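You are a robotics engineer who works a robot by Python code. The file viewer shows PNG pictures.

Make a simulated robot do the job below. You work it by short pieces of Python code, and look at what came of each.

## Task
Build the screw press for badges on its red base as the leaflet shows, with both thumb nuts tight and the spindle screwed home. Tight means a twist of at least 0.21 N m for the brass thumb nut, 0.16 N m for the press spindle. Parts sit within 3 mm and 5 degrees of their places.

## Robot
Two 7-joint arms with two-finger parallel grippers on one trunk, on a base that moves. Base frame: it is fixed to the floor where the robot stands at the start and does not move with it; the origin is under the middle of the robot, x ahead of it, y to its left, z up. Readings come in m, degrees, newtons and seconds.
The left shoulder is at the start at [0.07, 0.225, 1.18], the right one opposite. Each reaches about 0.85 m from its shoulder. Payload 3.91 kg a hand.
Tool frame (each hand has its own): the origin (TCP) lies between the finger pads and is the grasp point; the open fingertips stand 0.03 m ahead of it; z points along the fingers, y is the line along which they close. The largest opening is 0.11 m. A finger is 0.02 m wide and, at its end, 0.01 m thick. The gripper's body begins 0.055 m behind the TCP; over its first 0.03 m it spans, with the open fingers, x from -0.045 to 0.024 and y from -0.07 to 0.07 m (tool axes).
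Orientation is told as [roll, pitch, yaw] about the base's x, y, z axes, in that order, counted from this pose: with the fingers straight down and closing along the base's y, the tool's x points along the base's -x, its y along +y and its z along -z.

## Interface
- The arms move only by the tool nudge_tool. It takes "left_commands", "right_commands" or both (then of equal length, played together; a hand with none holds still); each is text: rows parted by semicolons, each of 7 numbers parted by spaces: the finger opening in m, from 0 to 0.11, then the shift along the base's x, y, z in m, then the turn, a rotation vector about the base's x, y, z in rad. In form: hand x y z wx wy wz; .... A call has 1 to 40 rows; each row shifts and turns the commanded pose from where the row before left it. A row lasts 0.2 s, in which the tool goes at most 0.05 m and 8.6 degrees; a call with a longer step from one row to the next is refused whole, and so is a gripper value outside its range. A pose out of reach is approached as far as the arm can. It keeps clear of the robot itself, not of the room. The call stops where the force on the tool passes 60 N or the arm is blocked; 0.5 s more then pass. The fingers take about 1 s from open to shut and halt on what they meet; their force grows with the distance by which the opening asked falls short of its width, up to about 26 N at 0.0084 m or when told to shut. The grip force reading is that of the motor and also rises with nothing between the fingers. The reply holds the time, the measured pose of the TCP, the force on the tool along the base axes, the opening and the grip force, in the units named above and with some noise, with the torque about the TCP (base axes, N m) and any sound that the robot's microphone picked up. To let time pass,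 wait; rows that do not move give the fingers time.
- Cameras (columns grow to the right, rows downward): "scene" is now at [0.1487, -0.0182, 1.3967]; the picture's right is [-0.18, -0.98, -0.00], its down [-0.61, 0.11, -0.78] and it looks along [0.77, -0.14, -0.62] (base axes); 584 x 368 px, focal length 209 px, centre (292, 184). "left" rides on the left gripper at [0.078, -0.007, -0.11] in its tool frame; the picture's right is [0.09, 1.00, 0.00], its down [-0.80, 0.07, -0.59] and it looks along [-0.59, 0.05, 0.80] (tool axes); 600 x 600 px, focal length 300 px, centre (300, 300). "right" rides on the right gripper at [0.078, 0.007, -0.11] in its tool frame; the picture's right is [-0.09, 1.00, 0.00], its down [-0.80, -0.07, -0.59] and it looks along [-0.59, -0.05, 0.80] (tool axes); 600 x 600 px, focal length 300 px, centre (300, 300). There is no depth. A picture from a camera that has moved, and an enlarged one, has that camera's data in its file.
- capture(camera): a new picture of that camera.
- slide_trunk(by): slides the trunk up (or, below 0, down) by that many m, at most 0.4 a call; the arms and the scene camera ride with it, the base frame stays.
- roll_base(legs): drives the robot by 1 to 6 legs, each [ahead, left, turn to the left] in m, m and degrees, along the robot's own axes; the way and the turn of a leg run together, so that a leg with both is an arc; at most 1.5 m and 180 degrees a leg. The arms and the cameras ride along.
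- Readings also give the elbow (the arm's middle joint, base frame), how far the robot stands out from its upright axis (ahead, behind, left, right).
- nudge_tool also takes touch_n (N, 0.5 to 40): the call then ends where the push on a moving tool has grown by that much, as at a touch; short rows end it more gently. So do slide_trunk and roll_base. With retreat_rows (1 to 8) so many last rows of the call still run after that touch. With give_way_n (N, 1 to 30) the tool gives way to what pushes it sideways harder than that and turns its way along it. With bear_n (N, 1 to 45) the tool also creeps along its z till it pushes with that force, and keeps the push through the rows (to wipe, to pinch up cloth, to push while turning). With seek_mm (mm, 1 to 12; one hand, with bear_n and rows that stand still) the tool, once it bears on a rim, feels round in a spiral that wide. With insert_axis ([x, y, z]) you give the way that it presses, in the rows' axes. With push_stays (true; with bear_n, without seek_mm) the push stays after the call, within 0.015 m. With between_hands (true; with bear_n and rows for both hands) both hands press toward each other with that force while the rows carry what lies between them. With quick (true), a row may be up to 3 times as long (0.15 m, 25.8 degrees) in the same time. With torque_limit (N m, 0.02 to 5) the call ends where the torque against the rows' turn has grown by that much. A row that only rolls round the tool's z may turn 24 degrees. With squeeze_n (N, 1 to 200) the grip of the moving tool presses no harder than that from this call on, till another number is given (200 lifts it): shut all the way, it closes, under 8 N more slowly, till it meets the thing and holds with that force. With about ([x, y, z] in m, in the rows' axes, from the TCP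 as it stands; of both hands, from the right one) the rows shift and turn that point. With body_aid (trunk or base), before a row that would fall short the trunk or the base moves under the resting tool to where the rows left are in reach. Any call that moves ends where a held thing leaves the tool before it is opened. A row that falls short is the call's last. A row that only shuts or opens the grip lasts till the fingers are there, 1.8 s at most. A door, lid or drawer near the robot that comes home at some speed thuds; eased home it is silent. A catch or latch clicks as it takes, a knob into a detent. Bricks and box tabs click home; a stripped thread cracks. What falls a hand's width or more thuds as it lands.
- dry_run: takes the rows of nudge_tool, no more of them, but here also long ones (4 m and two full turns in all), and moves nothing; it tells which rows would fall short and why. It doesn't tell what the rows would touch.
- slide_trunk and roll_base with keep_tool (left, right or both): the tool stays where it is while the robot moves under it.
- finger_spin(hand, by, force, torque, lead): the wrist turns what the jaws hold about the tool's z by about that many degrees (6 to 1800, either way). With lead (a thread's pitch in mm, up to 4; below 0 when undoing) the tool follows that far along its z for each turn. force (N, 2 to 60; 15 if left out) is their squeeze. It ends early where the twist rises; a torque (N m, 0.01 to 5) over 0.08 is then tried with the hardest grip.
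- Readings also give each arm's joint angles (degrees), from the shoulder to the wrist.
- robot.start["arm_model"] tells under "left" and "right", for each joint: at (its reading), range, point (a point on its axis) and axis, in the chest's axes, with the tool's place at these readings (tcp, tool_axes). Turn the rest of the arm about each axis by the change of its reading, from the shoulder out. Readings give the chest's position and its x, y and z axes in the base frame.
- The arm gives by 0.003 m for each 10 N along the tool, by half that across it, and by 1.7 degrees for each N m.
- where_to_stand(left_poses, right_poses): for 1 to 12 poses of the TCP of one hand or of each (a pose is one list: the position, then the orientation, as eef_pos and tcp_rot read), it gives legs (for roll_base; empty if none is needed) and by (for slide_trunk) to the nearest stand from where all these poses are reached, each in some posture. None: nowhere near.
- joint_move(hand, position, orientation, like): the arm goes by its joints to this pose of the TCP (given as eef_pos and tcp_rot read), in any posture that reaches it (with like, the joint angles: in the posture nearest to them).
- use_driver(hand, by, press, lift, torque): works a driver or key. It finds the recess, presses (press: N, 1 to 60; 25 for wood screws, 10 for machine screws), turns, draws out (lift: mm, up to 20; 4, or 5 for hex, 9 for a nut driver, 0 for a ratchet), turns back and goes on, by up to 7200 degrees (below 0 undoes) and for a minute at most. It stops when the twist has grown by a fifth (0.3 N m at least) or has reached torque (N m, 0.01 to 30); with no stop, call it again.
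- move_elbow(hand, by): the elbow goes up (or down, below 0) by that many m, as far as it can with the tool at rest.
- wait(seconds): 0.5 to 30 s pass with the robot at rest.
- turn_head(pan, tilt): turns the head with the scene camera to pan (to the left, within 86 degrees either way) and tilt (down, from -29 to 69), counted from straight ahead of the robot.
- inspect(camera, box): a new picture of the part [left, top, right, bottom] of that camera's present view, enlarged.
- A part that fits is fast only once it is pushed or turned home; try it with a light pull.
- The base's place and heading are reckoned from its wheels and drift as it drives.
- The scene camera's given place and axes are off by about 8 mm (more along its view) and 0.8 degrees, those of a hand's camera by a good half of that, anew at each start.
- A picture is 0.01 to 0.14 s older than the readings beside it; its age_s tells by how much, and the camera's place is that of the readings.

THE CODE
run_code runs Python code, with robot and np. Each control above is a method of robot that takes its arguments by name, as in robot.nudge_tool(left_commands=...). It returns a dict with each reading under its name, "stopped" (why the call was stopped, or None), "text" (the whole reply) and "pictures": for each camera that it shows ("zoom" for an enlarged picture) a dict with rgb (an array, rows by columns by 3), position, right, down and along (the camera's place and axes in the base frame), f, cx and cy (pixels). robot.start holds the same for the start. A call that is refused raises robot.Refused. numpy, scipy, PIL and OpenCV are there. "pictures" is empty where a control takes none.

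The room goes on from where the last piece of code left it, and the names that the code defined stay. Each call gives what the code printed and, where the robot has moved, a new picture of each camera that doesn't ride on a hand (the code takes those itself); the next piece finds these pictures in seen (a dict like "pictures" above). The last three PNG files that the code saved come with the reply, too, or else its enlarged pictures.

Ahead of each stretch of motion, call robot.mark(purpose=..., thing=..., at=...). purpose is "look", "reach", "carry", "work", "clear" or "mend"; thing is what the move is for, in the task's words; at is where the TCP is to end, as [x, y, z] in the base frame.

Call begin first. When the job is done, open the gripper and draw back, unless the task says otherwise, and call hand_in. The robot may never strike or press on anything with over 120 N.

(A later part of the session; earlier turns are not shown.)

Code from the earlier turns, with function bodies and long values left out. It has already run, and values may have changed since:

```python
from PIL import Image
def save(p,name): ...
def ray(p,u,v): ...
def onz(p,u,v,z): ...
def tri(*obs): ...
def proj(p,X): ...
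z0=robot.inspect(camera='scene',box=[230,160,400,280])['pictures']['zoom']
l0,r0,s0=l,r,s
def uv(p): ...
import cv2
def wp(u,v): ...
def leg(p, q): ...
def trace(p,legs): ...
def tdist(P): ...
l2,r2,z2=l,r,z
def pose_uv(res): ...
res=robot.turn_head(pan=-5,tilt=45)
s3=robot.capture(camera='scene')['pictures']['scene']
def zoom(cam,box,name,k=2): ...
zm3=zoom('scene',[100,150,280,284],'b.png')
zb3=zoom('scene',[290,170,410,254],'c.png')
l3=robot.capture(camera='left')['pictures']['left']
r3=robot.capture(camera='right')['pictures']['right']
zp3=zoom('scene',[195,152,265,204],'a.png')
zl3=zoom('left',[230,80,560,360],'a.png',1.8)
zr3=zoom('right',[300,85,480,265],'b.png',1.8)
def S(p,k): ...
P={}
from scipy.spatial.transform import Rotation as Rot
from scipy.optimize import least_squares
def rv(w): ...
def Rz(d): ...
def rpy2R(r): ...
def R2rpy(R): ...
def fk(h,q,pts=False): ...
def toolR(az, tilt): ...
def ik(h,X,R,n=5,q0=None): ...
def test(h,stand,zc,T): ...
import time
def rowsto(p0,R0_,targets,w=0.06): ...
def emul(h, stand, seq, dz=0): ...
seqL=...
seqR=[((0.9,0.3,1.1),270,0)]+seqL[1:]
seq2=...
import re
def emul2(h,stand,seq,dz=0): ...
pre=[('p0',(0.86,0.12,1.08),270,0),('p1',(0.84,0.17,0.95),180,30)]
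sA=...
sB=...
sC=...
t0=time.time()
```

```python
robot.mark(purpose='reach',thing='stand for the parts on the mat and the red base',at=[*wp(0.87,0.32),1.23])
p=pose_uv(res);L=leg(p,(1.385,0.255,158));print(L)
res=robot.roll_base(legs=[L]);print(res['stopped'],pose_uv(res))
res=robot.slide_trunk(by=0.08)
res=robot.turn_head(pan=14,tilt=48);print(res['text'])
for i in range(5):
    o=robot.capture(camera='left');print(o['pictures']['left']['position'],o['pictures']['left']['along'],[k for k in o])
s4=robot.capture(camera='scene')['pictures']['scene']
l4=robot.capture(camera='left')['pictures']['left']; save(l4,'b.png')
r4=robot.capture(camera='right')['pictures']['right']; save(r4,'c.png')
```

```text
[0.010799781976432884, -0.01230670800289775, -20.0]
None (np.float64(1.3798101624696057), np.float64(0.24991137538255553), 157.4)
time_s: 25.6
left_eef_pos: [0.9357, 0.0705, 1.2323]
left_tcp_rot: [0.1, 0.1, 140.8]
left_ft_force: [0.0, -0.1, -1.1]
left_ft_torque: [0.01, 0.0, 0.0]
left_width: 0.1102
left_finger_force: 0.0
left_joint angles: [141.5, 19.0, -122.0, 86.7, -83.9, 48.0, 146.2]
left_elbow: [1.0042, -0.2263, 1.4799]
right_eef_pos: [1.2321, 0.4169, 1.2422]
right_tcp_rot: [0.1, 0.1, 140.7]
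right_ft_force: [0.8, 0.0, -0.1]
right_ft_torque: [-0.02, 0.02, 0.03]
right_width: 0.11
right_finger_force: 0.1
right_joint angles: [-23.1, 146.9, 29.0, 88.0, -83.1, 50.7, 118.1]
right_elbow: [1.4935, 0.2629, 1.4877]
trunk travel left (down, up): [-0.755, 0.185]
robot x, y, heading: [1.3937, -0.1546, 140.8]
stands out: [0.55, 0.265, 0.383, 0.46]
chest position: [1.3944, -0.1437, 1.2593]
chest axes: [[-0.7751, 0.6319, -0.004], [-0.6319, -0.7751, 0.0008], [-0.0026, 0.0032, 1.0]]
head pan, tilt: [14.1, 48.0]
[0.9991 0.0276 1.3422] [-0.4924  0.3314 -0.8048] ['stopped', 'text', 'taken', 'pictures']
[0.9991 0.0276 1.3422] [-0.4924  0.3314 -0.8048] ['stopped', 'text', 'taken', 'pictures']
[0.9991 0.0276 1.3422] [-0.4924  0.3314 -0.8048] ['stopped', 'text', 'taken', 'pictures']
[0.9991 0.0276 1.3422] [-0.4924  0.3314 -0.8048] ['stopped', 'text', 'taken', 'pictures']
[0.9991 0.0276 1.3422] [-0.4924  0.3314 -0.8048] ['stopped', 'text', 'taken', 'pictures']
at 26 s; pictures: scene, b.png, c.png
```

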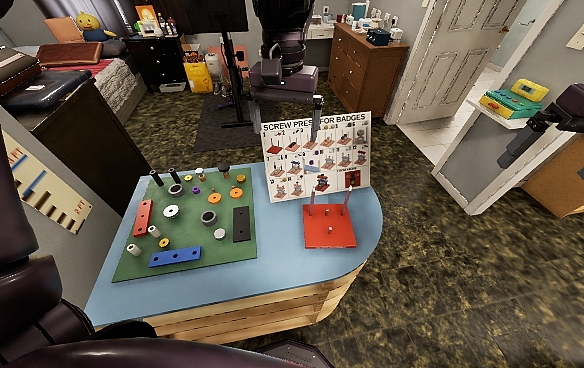

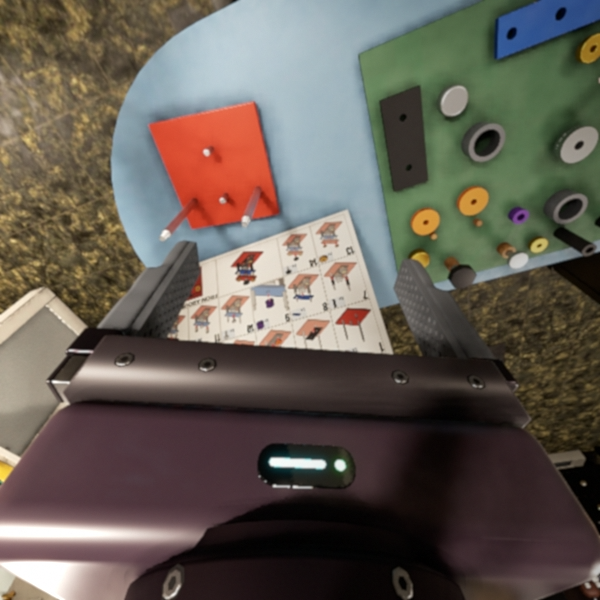

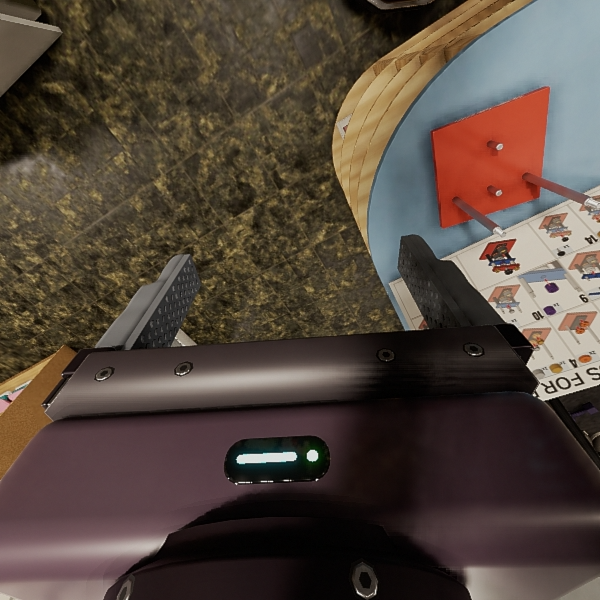

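```python
from scipy.ndimage import map_coordinates, gaussian_filter, gaussian_filter1d
CAL={c:np.zeros(6) for c in('left','right','scene')}
def camR(p):
    M=np.column_stack([p['right'],p['down'],p['along']]);u_,_,vt=np.linalg.svd(M);return u_@vt
def corr(p,cal=None):
    d=CAL[p['cam']] if cal is None else cal;R=camR(p);q=dict(p);R2=R@rv(d[3:])
    q['position']=np.array(p['position'])+R@d[:3];q['right'],q['down'],q['along']=R2.T;return q
def cap(cam):
    p=robot.capture(camera=cam)['pictures'][cam];p['cam']=cam;return p
def insp(cam,box):
    p=robot.inspect(camera=cam,box=[float(b) for b in box])['pictures']['zoom'];p['cam']=cam;return p
def projs(p,X):
    d=np.atleast_2d(X)-p['position'];zz=d@p['along']
    return np.column_stack([p['cx']+p['f']*(d@p['right'])/zz,p['cy']+p['f']*(d@p['down'])/zz])
def backz(p,px,z):
    px=np.atleast_2d(px);d=p['along']+np.outer((px[:,0]-p['cx'])/p['f'],p['right'])+np.outer((px[:,1]-p['cy'])/p['f'],p['down'])
    return p['position']+d*((z-p['position'][2])/d[:,2])[:,None]
def zat(full,X,rad):
    # enlarged picture round X
    q=corr(full);c=projs(q,X)[0];dist=(np.array(X)-q['position'])@q['along'];h,w=full['rgb'].shape[:2]
    hh=min(max(rad*q['f']/dist*1.25,h/12),h/2);hw=hh*w/h
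    c=np.array([np.clip(c[0],hw,w-hw),np.clip(c[1],hh,h-hh)])
    return insp(full['cam'],np.round([c[0]-hw,c[1]-hh,c[0]+hw,c[1]+hh]))
def circ(C,r,n=90,a=None):
    a=np.linspace(0,2*np.pi,n,endpoint=False) if a is None else a
    return np.array(C)+r*np.column_stack([np.cos(a),np.sin(a),0*a])
def simg(p):
    if '_s' not in p: p['_s']=gaussian_filter(np.sqrt(p['rgb']/255.),(1,1,0))
    return p['_s']
def samp(im,px):
    return np.stack([map_coordinates(im[...,k],[px[...,1]-0.5,px[...,0]-0.5],order=1,mode='nearest') for k in range(3)],-1)
def coarse(p,C,rs,w=0.008,step=0.0005):
    im=simg(p);q=corr(p);best=(-1,None);g=np.arange(-w,w+1e-9,step)
    off=np.array([[x,y,0] for x in g for y in g]);sc=np.zeros(len(off))
    for r in rs:
        a=circ(C,r-0.0008,36);b=circ(C,r+0.0008,36)
        A_=samp(im,projs(q,(off[:,None]+a).reshape(-1,3)));B_=samp(im,projs(q,(off[:,None]+b).reshape(-1,3)))
        sc+=np.sqrt(np.linalg.norm(A_-B_,axis=1)).reshape(len(off),-1).mean(1)
    return np.array(C)+off[np.argmax(sc)]
def fitc(p,C,r,win=(0.002,0.001,0.0006),arc=None,fixr=False,n=90):
    im=simg(p);q=corr(p);C=np.array(C,float);h,w=im.shape[:2]
    a=np.linspace(0,2*np.pi,n,endpoint=False) if arc is None else np.radians(np.concatenate([np.linspace(x,y,max(4,int(n*(y-x)/360))) for x,y in arc]))
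    nv=np.column_stack([np.cos(a),np.sin(a),0*a])
    for wn in win:
        t=np.linspace(-wn,wn,41);X=C+(r+t)[None,:,None]*nv[:,None,:]
        px=projs(q,X.reshape(-1,3)).reshape(len(a),len(t),2);pr=samp(im,px)
        g=np.linalg.norm(np.gradient(pr,axis=1),axis=2);g=gaussian_filter1d(g,1,axis=1)
        k=np.argmax(g*np.exp(-0.5*(t/wn)**2*0.7),1);k=np.clip(k,1,39);i=np.arange(len(a))
        den=g[i,k-1]-2*g[i,k]+g[i,k+1];dk=np.clip(np.where(den<0,0.5*(g[i,k-1]-g[i,k+1])/np.minimum(den,-1e-12),0),-1,1)
        E=C+(r+t[k]+dk*(t[1]-t[0]))[:,None]*nv;ok=(k>1)&(k<39)&(px[:,20,0]>2)&(px[:,20,0]<w-2)&(px[:,20,1]>2)&(px[:,20,1]<h-2)&(g[i,k]>0.15*np.median(g[i,k]))
        if ok.sum()<6: return None
        f=lambda v:(np.hypot(E[ok,0]-v[0]/1000,E[ok,1]-v[1]/1000)-(r if fixr else v[2]/1000))*1000
        o=least_squares(f,np.r_[C[:2],r]*1000,loss='cauchy',f_scale=wn*1000/5);C[:2]=o.x[:2]/1000
        if not fixr: r=o.x[2]/1000
    inl=np.abs(o.fun)<0.3
    return dict(C=C,r=r,rms=float(np.sqrt(np.mean(o.fun[inl]**2))) if inl.any() else 9,fr=inl.sum()/len(a),px=projs(q,C)[0],E=E[ok],p=p)
def draw(p,circles=(),pts=(),lines=(),k=1,gam=0.8):
    q=corr(p);im=cv2.resize(((p['rgb']/255.)**gam*255).astype('uint8'),None,fx=k,fy=k,interpolation=cv2.INTER_CUBIC)
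    for c in circles:
        col=c[2] if len(c)>2 else (0,255,255)
        for x in projs(q,circ(c[0],c[1],40)): cv2.circle(im,(int(round(x[0]*k-.5)),int(round(x[1]*k-.5))),1,col,-1)
    for X in pts:
        x=projs(q,X)[0];cv2.drawMarker(im,(int(round(x[0]*k-.5)),int(round(x[1]*k-.5))),(255,0,255),cv2.MARKER_CROSS,9,1)
    for a_,b_ in lines:
        for x in projs(q,np.linspace(a_,b_,25)): cv2.circle(im,(int(round(x[0]*k-.5)),int(round(x[1]*k-.5))),1,(255,255,0),-1)
    return im
def sheet(ims,name,cols=5,sz=300):
    ims=[cv2.resize(i,(sz,int(sz*i.shape[0]/i.shape[1])),interpolation=cv2.INTER_AREA) for i in ims];hh=max(i.shape[0] for i in ims)
    rows=(len(ims)+cols-1)//cols;o=np.zeros((rows*hh,min(cols,len(ims))*sz,3),'uint8')
    for j,i in enumerate(ims): o[j//cols*hh:j//cols*hh+i.shape[0],j%cols*sz:(j%cols+1)*sz]=i
    Image.fromarray(o).save(name)
for p_,c in ((l0,'left'),(l2,'left'),(l3,'left'),(l4,'left'),(zl3,'left'),(r0,'right'),(r2,'right'),(r3,'right'),(zr3,'right'),(r4,'right'),(s3,'scene'),(s4,'scene'),(zm3,'scene'),(zb3,'scene'),(zp3,'scene'),(z0,'scene')): p_['cam']=c
for h,p_ in (('left',l4),('right',r4)):
    R=rpy2R(res[h+'_tcp_rot']);print(R.T@(p_['position']-res[h+'_eef_pos']),(R.T@camR(p_)).T.ravel())
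for h,p_ in (('left',l0),('right',r0)):
    R=rpy2R(robot.start[h+'_tcp_rot']);print(R.T@(p_['position']-robot.start[h+'_eef_pos']),(R.T@camR(p_)).T.ravel())
Image.fromarray(draw(l4,pts=list(P.values()),k=2)).save('a.png')
Image.fromarray(draw(s4,pts=list(P.values()),k=3)[400:900,300:1200]).save('b.png')
```

```text
[ 0.0764 -0.0066 -0.1098] [ 0.0887  0.9961 -0.0003 -0.8007  0.0711 -0.5948 -0.5924  0.053   0.8039]
[ 0.077   0.0079 -0.1121] [-0.0862  0.9963  0.0012 -0.8022 -0.0687 -0.593  -0.5908 -0.0521  0.8052]
[ 0.0787 -0.0062 -0.1096] [ 0.0844  0.9964  0.001  -0.8009  0.0685 -0.5949 -0.5928  0.0495  0.8038]
[ 0.0782  0.0063 -0.1097] [-0.0878  0.9961 -0.001  -0.8014 -0.0713 -0.5938 -0.5916 -0.0514  0.8046]
at 26 s; pictures: a.png, b.png
```

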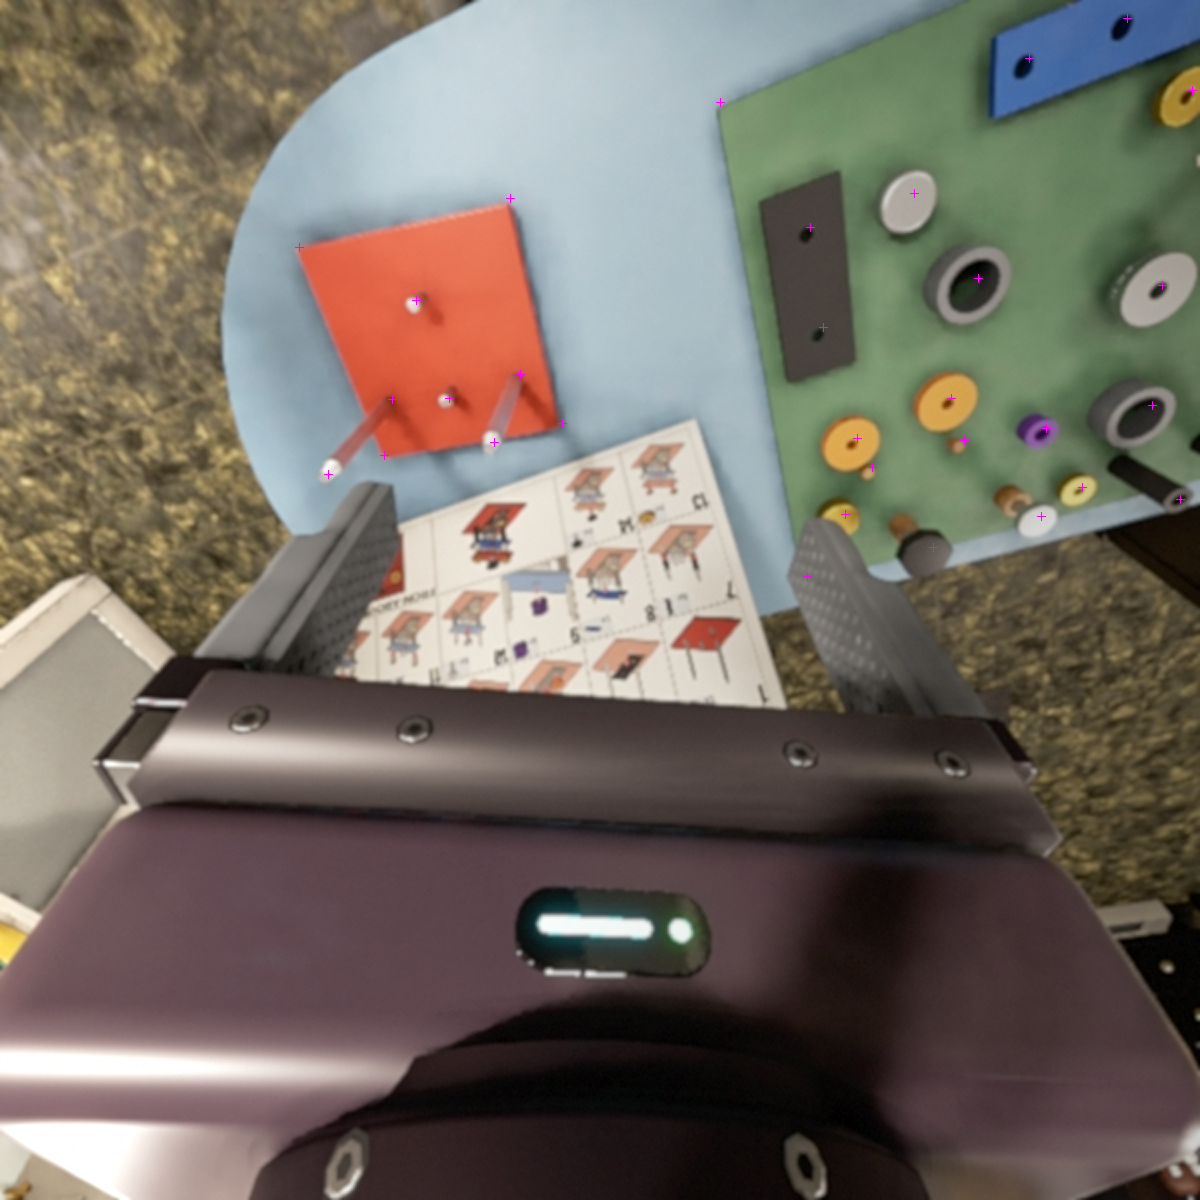

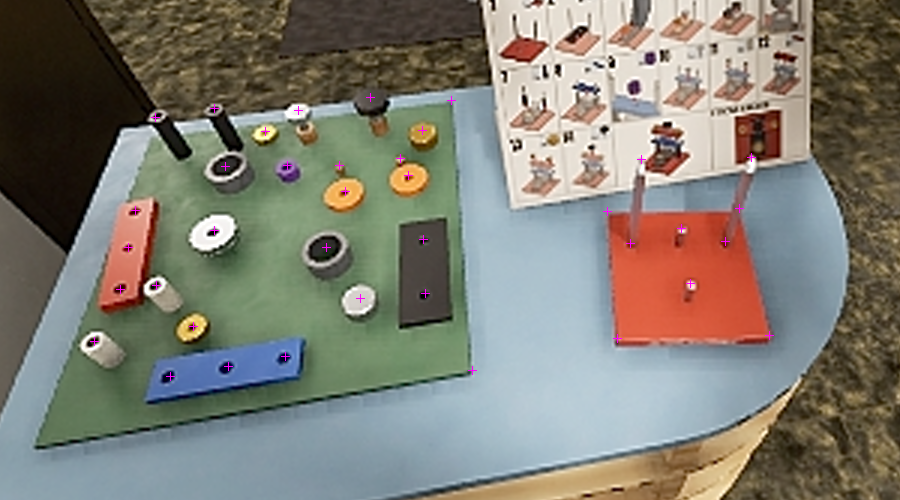

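```python
F={}
def addF(n,z,rs,use): F[n]=dict(X=np.r_[P[n][:2],z],rs=list(rs),use=use)
for n in('blk1','blk2'): addF(n,0.803,[0.0055],0)
for n in('or1','or2'): addF(n,0.804,[0.024,0.0055],1)
for n in('steel','brass'): addF(n,0.817,[0.018],0)
for n in('ring1','ring2'): addF(n,0.825,[0.026,0.0195],1)
addF('upper',0.825,[0.026,0.0065],1);addF('purple',0.813,[0.013,0.0065],1);addF('ram',0.852,[0.015],0)
for n in('nut1','nut2'): addF(n,0.807,[0.015,0.004],1)
for n in('w1','w2'): addF(n,0.836,[0.011,0.0065],1)
for n in('bt1','bt2'): addF(n,0.872,[0.011,0.0065],1)
for n in('blue1','blue2','blue3'): addF(n,0.805,[0.007],0)
for n in('red1','red3'): addF(n,0.811,[0.0065],0)
addF('red2',0.811,[0.005],0)
for n in('pinF','pinR'): addF(n,0.831,[0.0036],0)
for n in('postL','postR'): addF(n,0.961,[0.003],0)
def inview(full,X,m=8):
    q=corr(full);c=projs(q,X)[0];h,w=full['rgb'].shape[:2]
    if (np.array(X)-q['position'])@q['along']<0.03: return False
    if full['cam']!='scene': h=325
    return m<c[0]<w-m and m<c[1]<h-m
SHOT={}
def shoot(tag,cam,names=None):
    full=cap(cam);d={'full':full}
    for n in (names or F):
        if inview(full,F[n]['X']): d[n]=zat(full,F[n]['X'],max(F[n]['rs'])+0.012)
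    SHOT[tag]=d;return d
for tag,c in(('L4','left'),('S4','scene'),('R4','right')): shoot(tag,c)
def crop(im,p,X,rad,k=1):
    q=corr(p);c=projs(q,X)[0]*k;hh=int(rad*q['f']*k/((np.array(X)-q['position'])@q['along']))
    return cv2.getRectSubPix(im,(2*hh,2*hh),(float(c[0]),float(c[1])))
DET={}
def detect(tag,w=0.009,names=None,out=None,cols=7,sz=200,win=(0.002,0.001,0.0006)):
    ims=[]
    for n,p in SHOT[tag].items():
        if n=='full' or n not in F or (names and n not in names): continue
        f=F[n];C=coarse(p,f['X'],f['rs'],w) if w>0 else f['X'];fits=[fitc(p,C,r,win) for r in f['rs']];DET[tag,n]=fits
        im=crop(draw(p,[(o['C'],o['r']) for o in fits if o]),p,C,max(f['rs'])+0.008);im=cv2.resize(im,(sz,sz),interpolation=cv2.INTER_AREA)
        cv2.putText(im,n,(2,14),0,0.5,(255,255,255),1);ims.append(im)
        print(tag,n,' | '.join('None' if o is None else f"d={np.round((o['C']-f['X'])[:2]*1000,1)} r={o['r']*1000:.2f} fr={o['fr']:.2f}" for o in fits))
    if out: sheet(ims,out,cols,sz)
detect('L4',out='a.png');detect('S4',out='b.png');detect('R4',out='c.png')
```

```text
L4 blk1 d=[-3.9  4. ] r=5.39 fr=1.00
L4 blk2 d=[-6.2  5.2] r=5.32 fr=1.00
L4 or1 d=[-3.6  4.5] r=24.58 fr=1.00 | d=[-3.7  4.5] r=5.28 fr=1.00
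L4 or2 d=[-7.6  5.7] r=24.56 fr=1.00 | d=[-7.6  5.7] r=5.26 fr=1.00
L4 steel d=[-3.5  6.1] r=18.57 fr=0.72
L4 brass d=[-9.6  7.8] r=18.97 fr=0.60
L4 ring1 d=[-4.   4.6] r=26.38 fr=1.00 | d=[-4.1  4.6] r=19.44 fr=1.00
L4 ring2 d=[-11.2   6.7] r=26.50 fr=1.00 | d=[-11.3   6.7] r=19.48 fr=1.00
L4 upper d=[3.7 9.2] r=25.35 fr=1.00 | d=[3.6 9.1] r=6.62 fr=1.00
L4 purple d=[-3.1  4.4] r=13.36 fr=1.00 | d=[-3.2  4.4] r=6.61 fr=1.00
L4 ram d=[1.3 6. ] r=16.06 fr=0.86
L4 nut2 d=[0.  5.1] r=15.12 fr=0.89 | d=[-0.2  4.9] r=4.11 fr=0.89
L4 blue1 d=[-2.7  4.4] r=6.61 fr=1.00
L4 blue2 d=[-2.3  5.3] r=6.64 fr=1.00
L4 pinF d=[-1.2  4.4] r=4.48 fr=0.86
L4 pinR d=[-0.6  4.9] r=4.74 fr=0.99
L4 postL d=[3.7 0.7] r=3.74 fr=0.72
L4 postR d=[ 2.9 -5.6] r=3.50 fr=0.67
S4 blk1 d=[-0.3 -2. ] r=5.51 fr=1.00
S4 blk2 d=[-2.3 -0.9] r=5.42 fr=0.99
S4 or1 d=[ 1.3 -1.8] r=24.34 fr=1.00 | d=[ 1.4 -1.8] r=5.39 fr=1.00
S4 or2 d=[-2.5 -0.8] r=24.31 fr=1.00 | d=[-2.5 -0.8] r=5.38 fr=1.00
S4 steel d=[ 2.5 -1.8] r=18.72 fr=0.91
S4 brass d=[-2.6 -0.1] r=18.71 fr=0.89
S4 ring1 d=[ 0.8 -2.1] r=26.24 fr=1.00 | d=[ 0.7 -2.1] r=19.52 fr=1.00
S4 ring2 d=[-5.   0.1] r=26.31 fr=1.00 | d=[-5.   0.2] r=19.45 fr=1.00
S4 upper d=[9.8 1.6] r=25.28 fr=1.00 | d=[9.7 1.6] r=6.58 fr=1.00
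S4 purple d=[ 2.7 -1.9] r=13.10 fr=1.00 | d=[ 2.6 -1.9] r=6.75 fr=1.00
S4 ram d=[ 7.8 -0.8] r=15.89 fr=0.97
S4 nut1 d=[ 1.4 -1.4] r=15.01 fr=0.99 | d=[ 1.4 -1.5] r=4.35 fr=1.00
S4 nut2 d=[ 5.7 -0.6] r=14.87 fr=0.96 | d=[ 5.6 -0.6] r=4.15 fr=0.96
S4 w1 d=[5.6 1.4] r=11.32 fr=0.94 | d=[5.7 1.4] r=6.41 fr=1.00
S4 w2 d=[4.5 2.4] r=11.23 fr=0.97 | d=[4.6 2.4] r=6.44 fr=1.00
S4 bt1 d=[ 9.8 -9.5] r=10.68 fr=0.71 | d=[ 9.5 -9.4] r=6.85 fr=0.72
S4 bt2 d=[-1.7 -2.1] r=10.93 fr=0.66 | d=[-1.7 -2.3] r=6.86 fr=0.60
S4 blue1 d=[ 1.4 -2.1] r=6.73 fr=1.00
S4 blue2 d=[ 1.6 -1.3] r=6.74 fr=1.00
S4 blue3 d=[ 2.4 -0.3] r=6.76 fr=1.00
S4 red1 d=[6.7 2.9] r=6.56 fr=1.00
S4 red3 d=[1.9 3. ] r=6.43 fr=0.78
S4 red2 d=[8.8 3.5] r=5.51 fr=1.00
S4 pinF d=[ 2.1 -0.8] r=4.67 fr=1.00
S4 pinR d=[ 3.1 -0.6] r=4.74 fr=0.99
S4 postL d=[ 8.2 -3. ] r=3.13 fr=0.79
S4 postR d=[ 2.7 -0.6] r=3.97 fr=0.87
R4 pinF d=[1.2 1.6] r=4.20 fr=0.73
R4 pinR d=[1.5 2.2] r=4.82 fr=0.93
R4 postR d=[-9.3  5.4] r=3.51 fr=0.52
at 26 s; pictures: a.png, b.png, c.png
```

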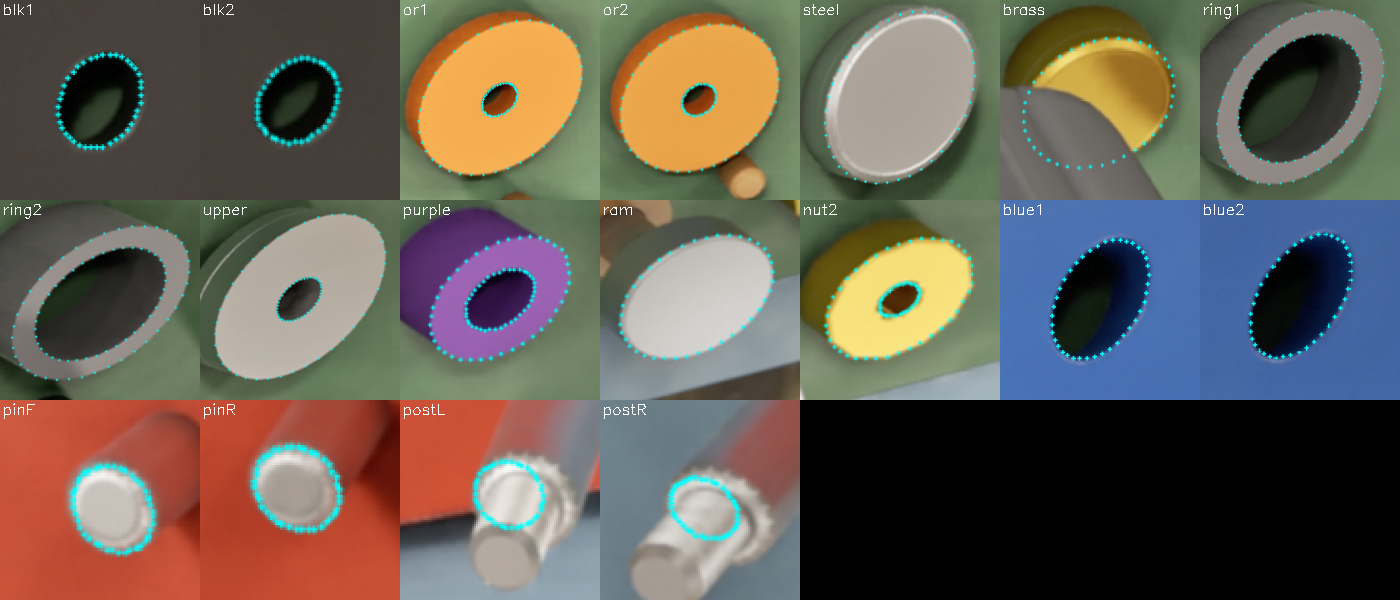

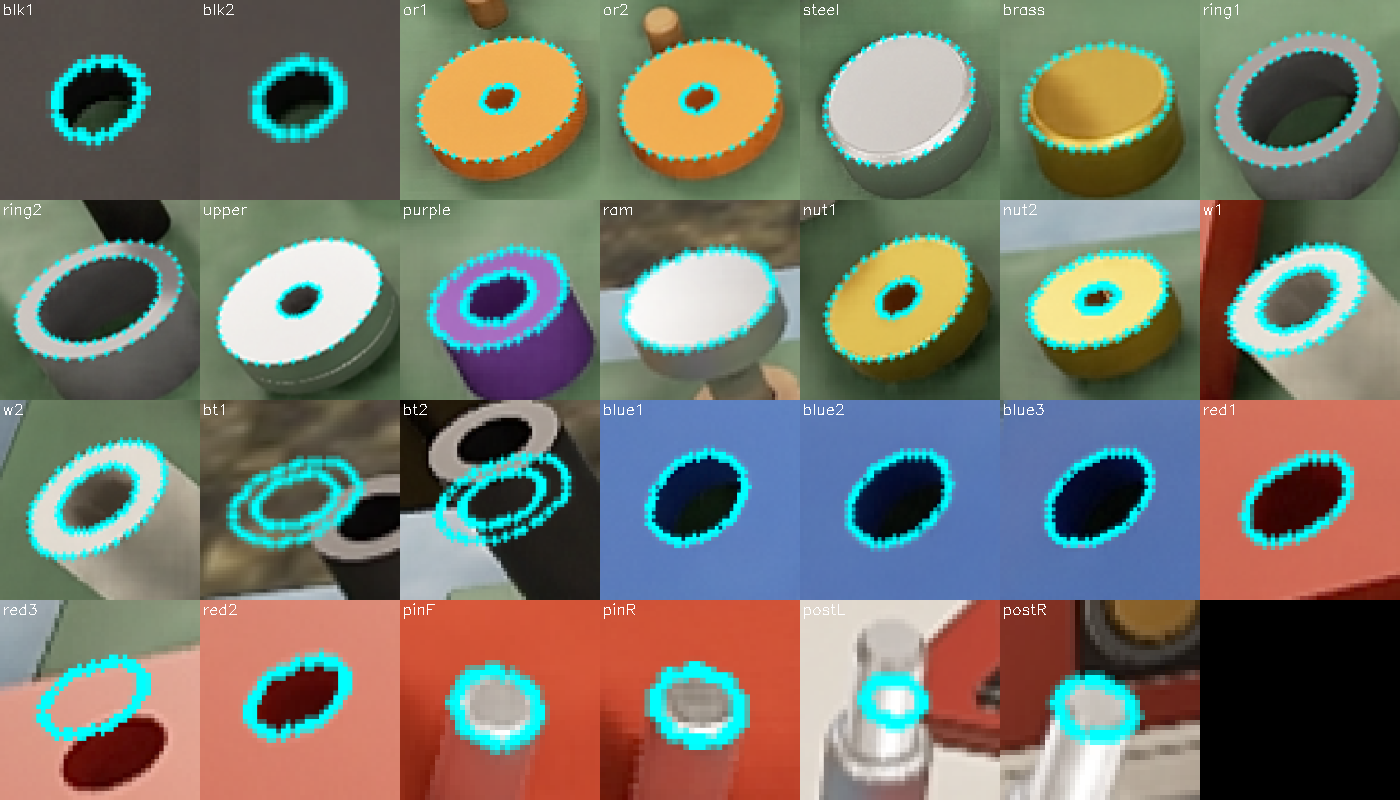

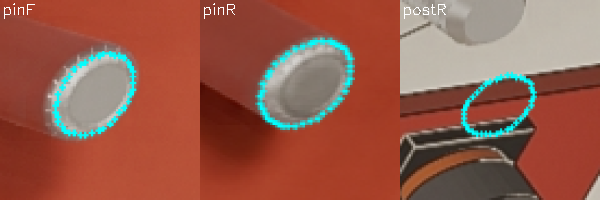

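```python
M_T={'left':np.array([0.078,-0.0068,-0.11]),'right':np.array([0.078,0.0068,-0.11])}
def mountR(sg):
    a=np.radians(36.45);R=np.column_stack([[0,1,0],[-np.cos(a),0,-np.sin(a)],[-np.sin(a),0,np.cos(a)]]);return Rz(-5*sg)@R
M_R={'left':mountR(1),'right':mountR(-1)};print(M_R['left'].T)
def tcp_of(p):
    h=p['cam'];R=camR(p)@M_R[h].T;return np.array(p['position'])-R@M_T[h],R
X,R=tcp_of(l4);print(X,R2rpy(R))
zh=insp('scene',[225,45,345,150])
def tl(X,R,pts): return [X+R@np.array(p) for p in pts]
def boxl(X,R,x,y,z):
    c=[[a,b,c_] for a in x for b in y for c_ in z];c=tl(X,R,c)
    return [(c[i],c[j]) for i in range(8) for j in range(i+1,8) if bin(i^j).count('1')==1]
L_=boxl(X,R,(-0.045,0.024),(-0.07,0.07),(-0.085,-0.055))+boxl(X,R,(-0.01,0.01),(0.055,0.065),(0,0.03))+boxl(X,R,(-0.01,0.01),(-0.065,-0.055),(0,0.03))
Image.fromarray(draw(zh,lines=L_,pts=[l4['position']],k=2,gam=0.6)).save('a.png')
zf=insp('left',[380,230,500,350]);Image.fromarray(draw(zf,lines=L_,k=1,gam=0.6)).save('b.png')
zf2=insp('left',[90,225,210,345]);Image.fromarray(draw(zf2,lines=L_,k=1,gam=0.6)).save('c.png')
```

```text
[[ 0.0872  0.9962  0.    ]
 [-0.8013  0.0701 -0.5941]
 [-0.5919  0.0518  0.8044]]
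[0.9342 0.0713 1.2321] [  0.1216   0.0553 140.8875]
at 26 s; pictures: a.png, b.png, c.png
```

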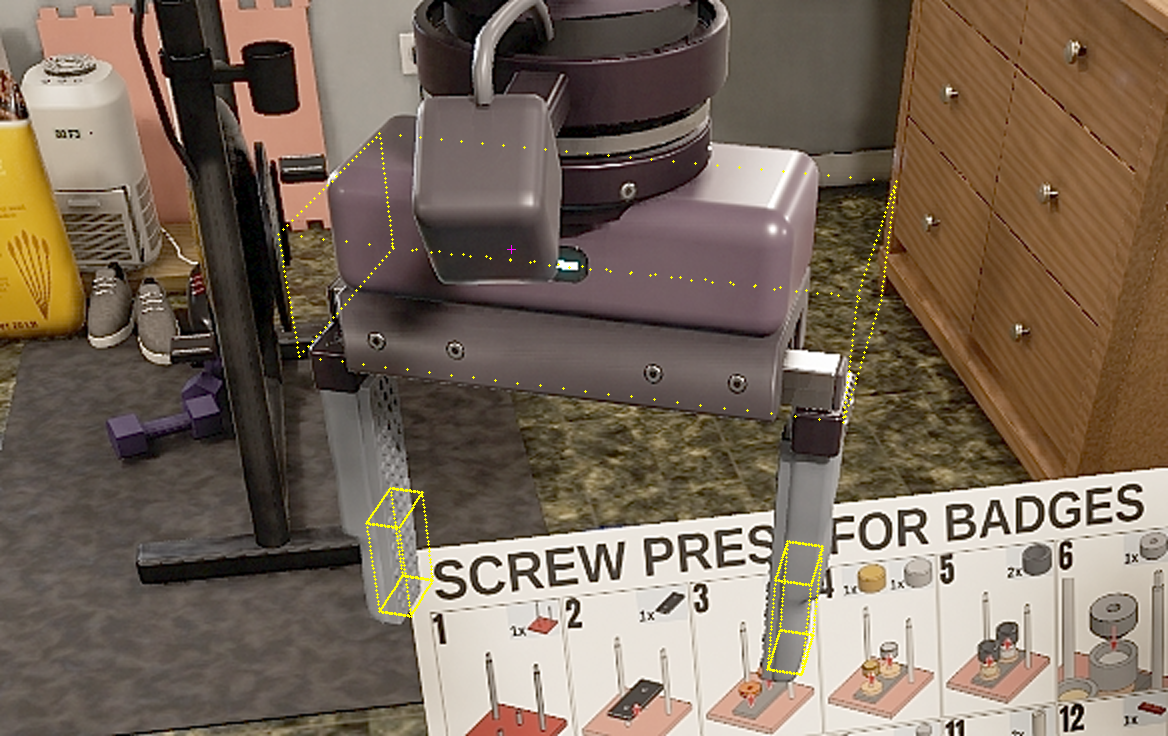

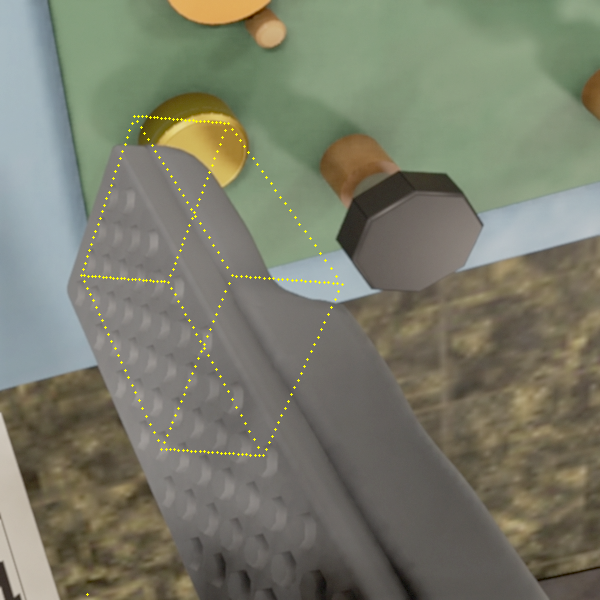

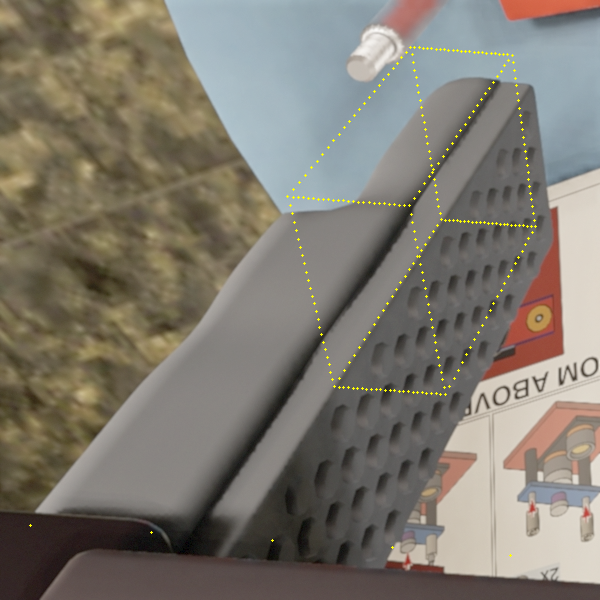

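```python
def cur(h):
    return tcp_of(cap(h))
def blend(W,rad):
    W=[np.array(w,float) for w in W];out=[W[0]]
    for i in range(1,len(W)-1):
        a,b,c=W[i-1],W[i],W[i+1];r_=rad[i-1] if hasattr(rad,'__len__') else rad
        fa=min(0.5,r_/max(np.linalg.norm((a-b)[:3]),1e-6));fc=min(0.5,r_/max(np.linalg.norm((c-b)[:3]),1e-6))
        p,q=b+(a-b)*fa,b+(c-b)*fc
        for t in np.linspace(0,1,9): out.append((1-t)**2*p+2*t*(1-t)*b+t*t*q)
    out.append(W[-1]);return np.array(out)
STATE={}
def mkrows(h,way,w=None,v=0.04,rad=0.03,wv=7.5,ease=True):
    # way: list of (x,y,z,az,tilt[,width]); starts from the measured pose
    X0,R0_=cur(h);az0,tl0,w0=STATE[h]
    W=[[*X0,az0,tl0,w0]]
    for p in way: W.append(list(p) if len(p)==6 else [*p,W[-1][5] if w is None else w])
    if w is not None: W[0][5]=w
    B=blend(W,rad);d=np.diff(B,axis=0)
    ds=np.maximum(np.linalg.norm(d[:,:3],axis=1)/v,np.hypot(d[:,3],d[:,4])/wv)+1e-9;s_=np.r_[0,np.cumsum(ds)];T=s_[-1]
    if ease and T>0.5:
        n=max(int(np.ceil(T+1.8)),2);pr=np.minimum(1,np.minimum(np.arange(n)+1,n-np.arange(n))*0.36)
        while pr.sum()<T: n+=1;pr=np.minimum(1,np.minimum(np.arange(n)+1,n-np.arange(n))*0.36)
    else: pr=np.ones(max(1,int(np.ceil(T))))
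    t=np.cumsum(pr)/pr.sum()*T;Q=np.column_stack([np.interp(t,s_,B[:,k]) for k in range(6)])
    E=Rot.from_matrix(R0_@toolR(az0,tl0).T).as_rotvec();rows=[];p,R=X0,R0_
    for i,q in enumerate(Q):
        Rn=rv(E*(1-t[i]/T))@toolR(q[3],q[4]);rows.append([q[5],*(q[:3]-p),*Rot.from_matrix(Rn@R.T).as_rotvec()]);p,R=q[:3],Rn
    return rows,Q[-1]
def fmt(rows): return '; '.join(' '.join(f'{x:.5f}' for x in r) for r in rows)
LOG=[]
def report(h,o,goal=None):
    global res;res=o;X,R=cur(h);LOG.append((h,X,R,o[h+'_eef_pos'],o[h+'_tcp_rot']))
    s_=f"t={o['time_s']} stop={o['stopped']} tcp={X} "
    if goal is not None: s_+=f"err_mm={np.round((X-goal[:3])*1000,2)} rot_err={np.round(np.degrees(Rot.from_matrix(R@toolR(goal[3],goal[4]).T).as_rotvec()),2)} "
    print(s_+f"F={o[h+'_ft_force']} T={o[h+'_ft_torque']} w={o[h+'_width']} g={o[h+'_finger_force']} q={o[h+'_joint angles']}")
    known=('stopped','text','time_s','pictures','trunk travel left (down, up)','robot x, y, heading','stands out','chest position','chest axes','head pan, tilt')
    ex={k:v for k,v in o.items() if k not in known and not re.match(r'(left|right)_(eef_pos|tcp_rot|ft_force|ft_torque|width|finger_force|joint angles|elbow)$',k)}
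    if ex: print('   ',ex)
def go(h,way,w=None,check=True,hold=0,extra=(),opts={},**kw):
    rows,g=mkrows(h,way,w,**kw);rows=rows+list(extra)+[[(extra[-1][0] if extra else g[5]),0,0,0,0,0,0]]*hold
    if check:
        t=robot.dry_run(**{h+'_commands':fmt(rows)})['text']
        if 'every row is in reach' not in t: raise RuntimeError(t)
    o=robot.nudge_tool(**{h+'_commands':fmt(rows)},**opts);STATE[h]=(g[3],g[4],rows[-1][0]);report(h,o,g);return o
STATE['left']=(140.85+180,0,0.11);STATE['right']=(140.7-180,0,0.11)
robot.mark(purpose='reach',thing='black plate',at=[0.836,-0.068,0.825])
go('left',[(0.86,-0.07,1.10,245,0,0.095)])
d=shoot('L5','left');save(d['full'],'a.png')
```

```text
t=29.3 stop=None tcp=[ 0.8602 -0.0727  1.1011] err_mm=[ 0.18 -2.75  1.13] rot_err=[-0.11 -0.37 -0.21] F=[0.9, 0.4, 0.3] T=[-0.02, -0.04, 0.02] w=0.0959 g=0.1 q=[142.0, 46.4, -138.9, 108.2, -73.0, 29.4, 65.2]
    {"left joints allow a turn about the tool's z of": [240.0, -110.0]}
at 29 s; pictures: scene, a.png
```

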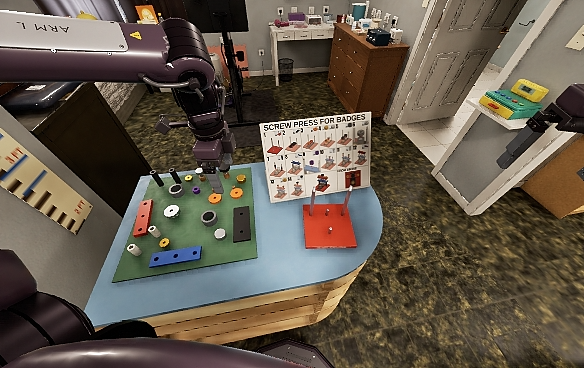

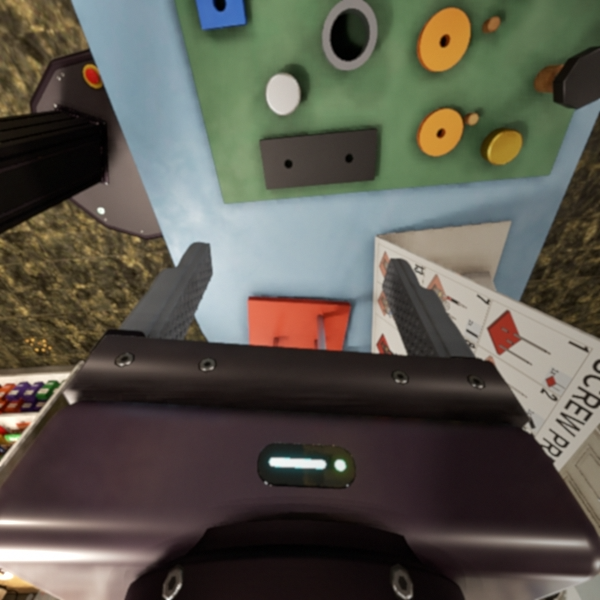

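```python
go('left',[(0.875,-0.078,0.96,185,22,0.085)])
d=shoot('L6','left');save(d['full'],'a.png')
import io,contextlib
def quiet(f,*a,**k):
    with contextlib.redirect_stdout(io.StringIO()): return f(*a,**k)
detect('L5',w=0.012,out='b.png');detect('L6',w=0.012,out='c.png')
```

```text
t=32.6 stop=None tcp=[ 0.8766 -0.0775  0.9581] err_mm=[ 1.6   0.52 -1.91] rot_err=[ 0.32 -0.26  0.01] F=[0.1, 0.2, -0.4] T=[0.02, -0.01, -0.04] w=0.0847 g=0.0 q=[117.5, 46.3, -134.2, 120.5, -68.8, -15.7, 23.2]
    {"left joints allow a turn about the tool's z of": [200.0, -150.0]}
L5 blk1 d=[ 5.6 12. ] r=5.50 fr=1.00
L5 blk2 d=[ 3.1 13.3] r=5.47 fr=1.00
L5 or1 d=[ 5.4 12.4] r=24.55 fr=1.00 | d=[ 5.4 12.4] r=5.44 fr=1.00
L5 or2 d=[ 1.2 13.7] r=24.58 fr=1.00 | d=[ 1.2 13.7] r=5.41 fr=1.00
L5 steel d=[ 3.5 11.3] r=18.45 fr=0.71
L5 brass d=[-2.4 13.4] r=18.70 fr=0.68
L5 ring1 d=[ 4.5 11.3] r=26.31 fr=0.89 | d=[ 4.4 11.3] r=19.50 fr=1.00
L6 blk1 d=[9.1 6.5] r=5.60 fr=0.91
L6 blk2 d=[6.4 8.1] r=5.52 fr=0.96
L6 or2 d=[4.7 8.7] r=24.52 fr=1.00 | d=[4.7 8.7] r=5.46 fr=1.00
L6 steel d=[6.8 7.2] r=18.24 fr=0.62
L6 ring1 d=[7.9 6.9] r=26.13 fr=0.99 | d=[7.9 6.9] r=19.38 fr=1.00
L6 blue1 d=[9.2 7.1] r=6.63 fr=1.00
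L6 blue2 d=[9.4 8.8] r=6.63 fr=1.00
at 33 s; pictures: scene, a.png, b.png, c.png
```

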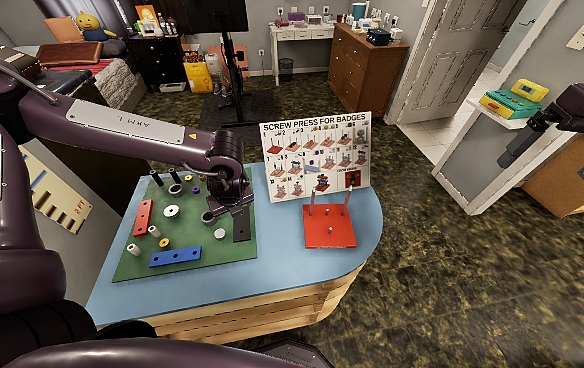

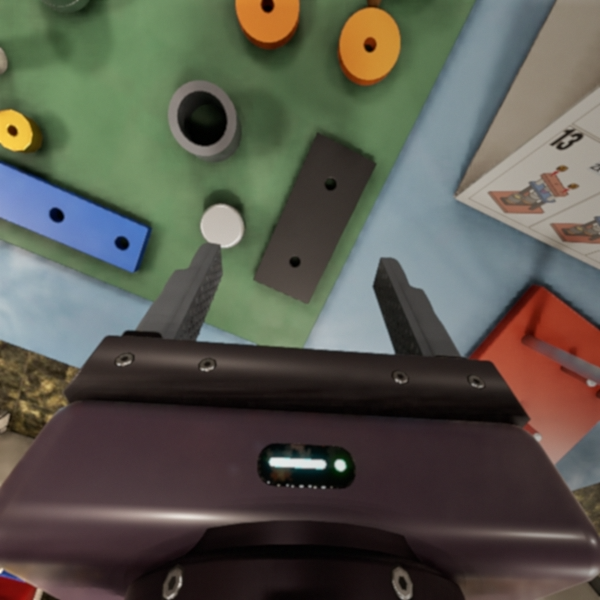

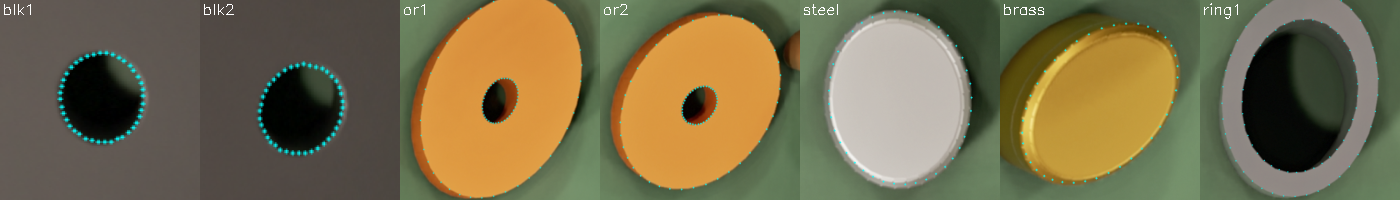

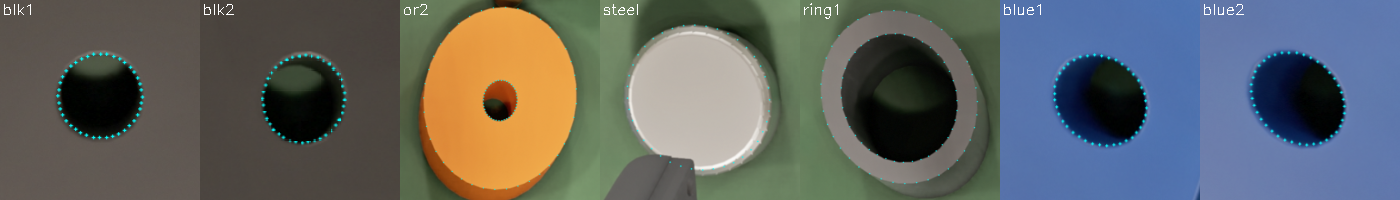

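```python
OBS={}
def accept(tag,names=None,skip=()):
    for (t,n),fits in DET.items():
        if t!=tag or n in skip or (names and n not in names): continue
        o=fits[F[n]['use']]
        if o is None or o['fr']<0.85: continue
        p=o['p'];OBS[t,n]=dict(cam=p['cam'],pos=np.array(p['position']),R=camR(p),xy=(o['px']-[p['cx'],p['cy']])/p['f'])
bad=('steel','brass','postL','postR','pinF','pinR','bt1','bt2','red3')
for t in('L4','L5','L6','S4'): accept(t,skip=bad)
VIEWD={}
def ba(sv=0.0003,sr=0.03,so=0.00012,verbose=True,cams=('left','scene','right'),fingers=None):
    cnt={}
    for t,n in OBS: cnt[n]=cnt.get(n,0)+1
    names=sorted(cnt);tags=sorted({t for t,n in OBS});ni={n:i for i,n in enumerate(names)};ti={t:i for i,t in enumerate(tags)};ci={c:i for i,c in enumerate(cams)}
    K=list(OBS);pos=np.array([OBS[k]['pos'] for k in K]);Rs=np.array([OBS[k]['R'] for k in K]);xy=np.array([OBS[k]['xy'] for k in K])
    iN=np.array([ni[n] for t,n in K]);iT=np.array([ti[t] for t,n in K]);iC=np.array([ci[OBS[k]['cam']] for k in K]);sg=np.array([OBS[k].get('s',so) for k in K])
    X0=np.array([F[n]['X'] for n in names]);nc=6*len(cams);nn=3*len(names)
    def un(v): return v[:nc].reshape(-1,6)*1e-3,X0+v[nc:nc+nn].reshape(-1,3)*1e-3,v[nc+nn:].reshape(-1,6)*1e-3
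    def rs(v):
        c,X,vw=un(v);Rv=Rot.from_rotvec(vw[iT,3:]).as_matrix()@Rs;R2=Rv@Rot.from_rotvec(c[iC,3:]).as_matrix()
        p2=pos+vw[iT,:3]+np.einsum('nij,nj->ni',Rv,c[iC,:3]);d=np.einsum('nji,nj->ni',R2,X[iN]-p2)
        return (d[:,:2]-xy*d[:,2:])*(d[:,2:]/np.linalg.norm(d,axis=1)[:,None])
    def f(v):
        c,X,vw=un(v)
        return np.r_[(rs(v)/sg[:,None]).ravel(),(c[:,:3]/0.005).ravel(),(c[:,3:]/np.radians(0.6)).ravel(),((X-X0)/0.03).ravel(),(vw[:,:3]/sv).ravel(),(vw[:,3:]/np.radians(sr)).ravel(),(fingers(c[0]) if fingers else [])]
    v0=np.r_[np.concatenate([CAL[c] for c in cams])*1e3,np.zeros(nn+6*len(tags))]
    o=least_squares(f,v0,loss='soft_l1',f_scale=3);c,X,vw=un(o.x);r_=rs(o.x)*1000
    sd=np.sqrt(np.diag(np.linalg.inv(o.jac.T@o.jac)))
    for k_,i in ci.items(): CAL[k_]=c[i]
    for n,i in ni.items(): F[n]['X']=X[i]
    for t,i in ti.items(): VIEWD[t]=vw[i]
    if verbose:
        print('rms mm',np.sqrt((r_**2).mean()).round(3),'cost',round(o.cost,1),'n',len(K)*2)
        for k_,i in ci.items(): print(k_,np.round(c[i,:3]*1000,2),np.round(np.degrees(c[i,3:]),3),'sd',np.round(sd[6*i:6*i+3],2))
        for t,i in ti.items(): print(t,np.round(vw[i,:3]*1000,2),np.round(np.degrees(vw[i,3:]),3),'rms',np.sqrt((r_[iT==i]**2).mean()).round(2))
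        if verbose>1:
            for n,i in ni.items(): print(n,X[i],cnt[n],np.round(sd[nc+3*i:nc+3*i+3],2))
    return dict(zip(K,r_))
_=ba(sv=1e-5,sr=0.001);_=ba(sv=0.0007,sr=0.08,verbose=2)
```

```text
rms mm 0.019 cost 4.1 n 82
left [ 0.99 -2.56 -5.36] [ 0.036 -0.303 -0.265] sd [0.72 0.37 1.4 ]
scene [0.68 1.75 1.51] [ 0.424  0.316 -0.165] sd [1.28 1.26 2.2 ]
right [-0.  0.  0.] [ 0. -0.  0.] sd [5. 5. 5.]
L4 [ 0.  0. -0.] [ 0. -0.  0.] rms 0.02
L5 [-0.  0.  0.] [0. 0. 0.] rms 0.02
L6 [ 0. -0. -0.] [-0. -0. -0.] rms 0.02
S4 [ 0.  0. -0.] [ 0.  0. -0.] rms 0.02
rms mm 0.018 cost 2.4 n 82
left [ 1.14 -2.7  -4.8 ] [ 0.053 -0.331 -0.233] sd [1.06 1.46 2.63]
scene [0.35 1.76 1.98] [ 0.393  0.341 -0.133] sd [2.44 2.26 3.26]
right [-0. -0. -0.] [ 0.  0. -0.] sd [5. 5. 5.]
L4 [ 0.03 -0.01  0.03] [ 0.002 -0.007  0.001] rms 0.02
L5 [ 0.01 -0.03  0.03] [-0.003  0.006  0.011] rms 0.02
L6 [-0.04  0.04 -0.  ] [-0.009 -0.009 -0.009] rms 0.01
S4 [ 0.    0.01 -0.05] [ 0.008  0.004 -0.002] rms 0.02
blk1 [ 0.8775 -0.0772  0.8131] 4 [0.92 0.86 2.8 ]
blk2 [ 0.805  -0.0574  0.8129] 4 [0.88 0.76 2.81]
blue1 [ 0.8868 -0.2342  0.813 ] 3 [1.62 1.22 2.85]
blue2 [ 0.8718 -0.2903  0.813 ] 3 [1.92 1.37 2.88]
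blue3 [ 0.8498 -0.3509  0.8022] 1 [15.59 10.05 23.76]
nut1 [ 0.8012 -0.324   0.8052] 1 [17.    8.92 23.22]
nut2 [ 0.534  -0.2098  0.8176] 2 [2.15 2.06 3.19]
or1 [ 0.6868 -0.1305  0.8127] 3 [1.28 1.18 2.93]
or2 [ 0.6975 -0.0469  0.8129] 4 [1.04 1.03 2.88]
purple [ 0.6163 -0.1908  0.8204] 2 [1.77 1.62 3.03]
ram [ 0.5567 -0.156   0.8572] 2 [1.85 1.87 3.07]
red1 [ 0.7136 -0.3973  0.8053] 1 [18.5  10.63 21.35]
red2 [ 0.6539 -0.3896  0.8044] 1 [19.67 10.03 20.59]
ring1 [ 0.7782 -0.1667  0.8313] 4 [1.28 1.   2.81]
ring2 [ 0.5911 -0.2601  0.8306] 2 [2.11 1.89 3.08]
upper [ 0.6941 -0.285   0.8279] 2 [2.01 1.55 2.98]
w1 [ 0.7484 -0.3486  0.8314] 1 [18.46  9.6  21.82]
w2 [ 0.7931 -0.4095  0.831 ] 1 [17.04 11.76 21.95]
at 33 s; pictures: none, as the robot has not moved
```

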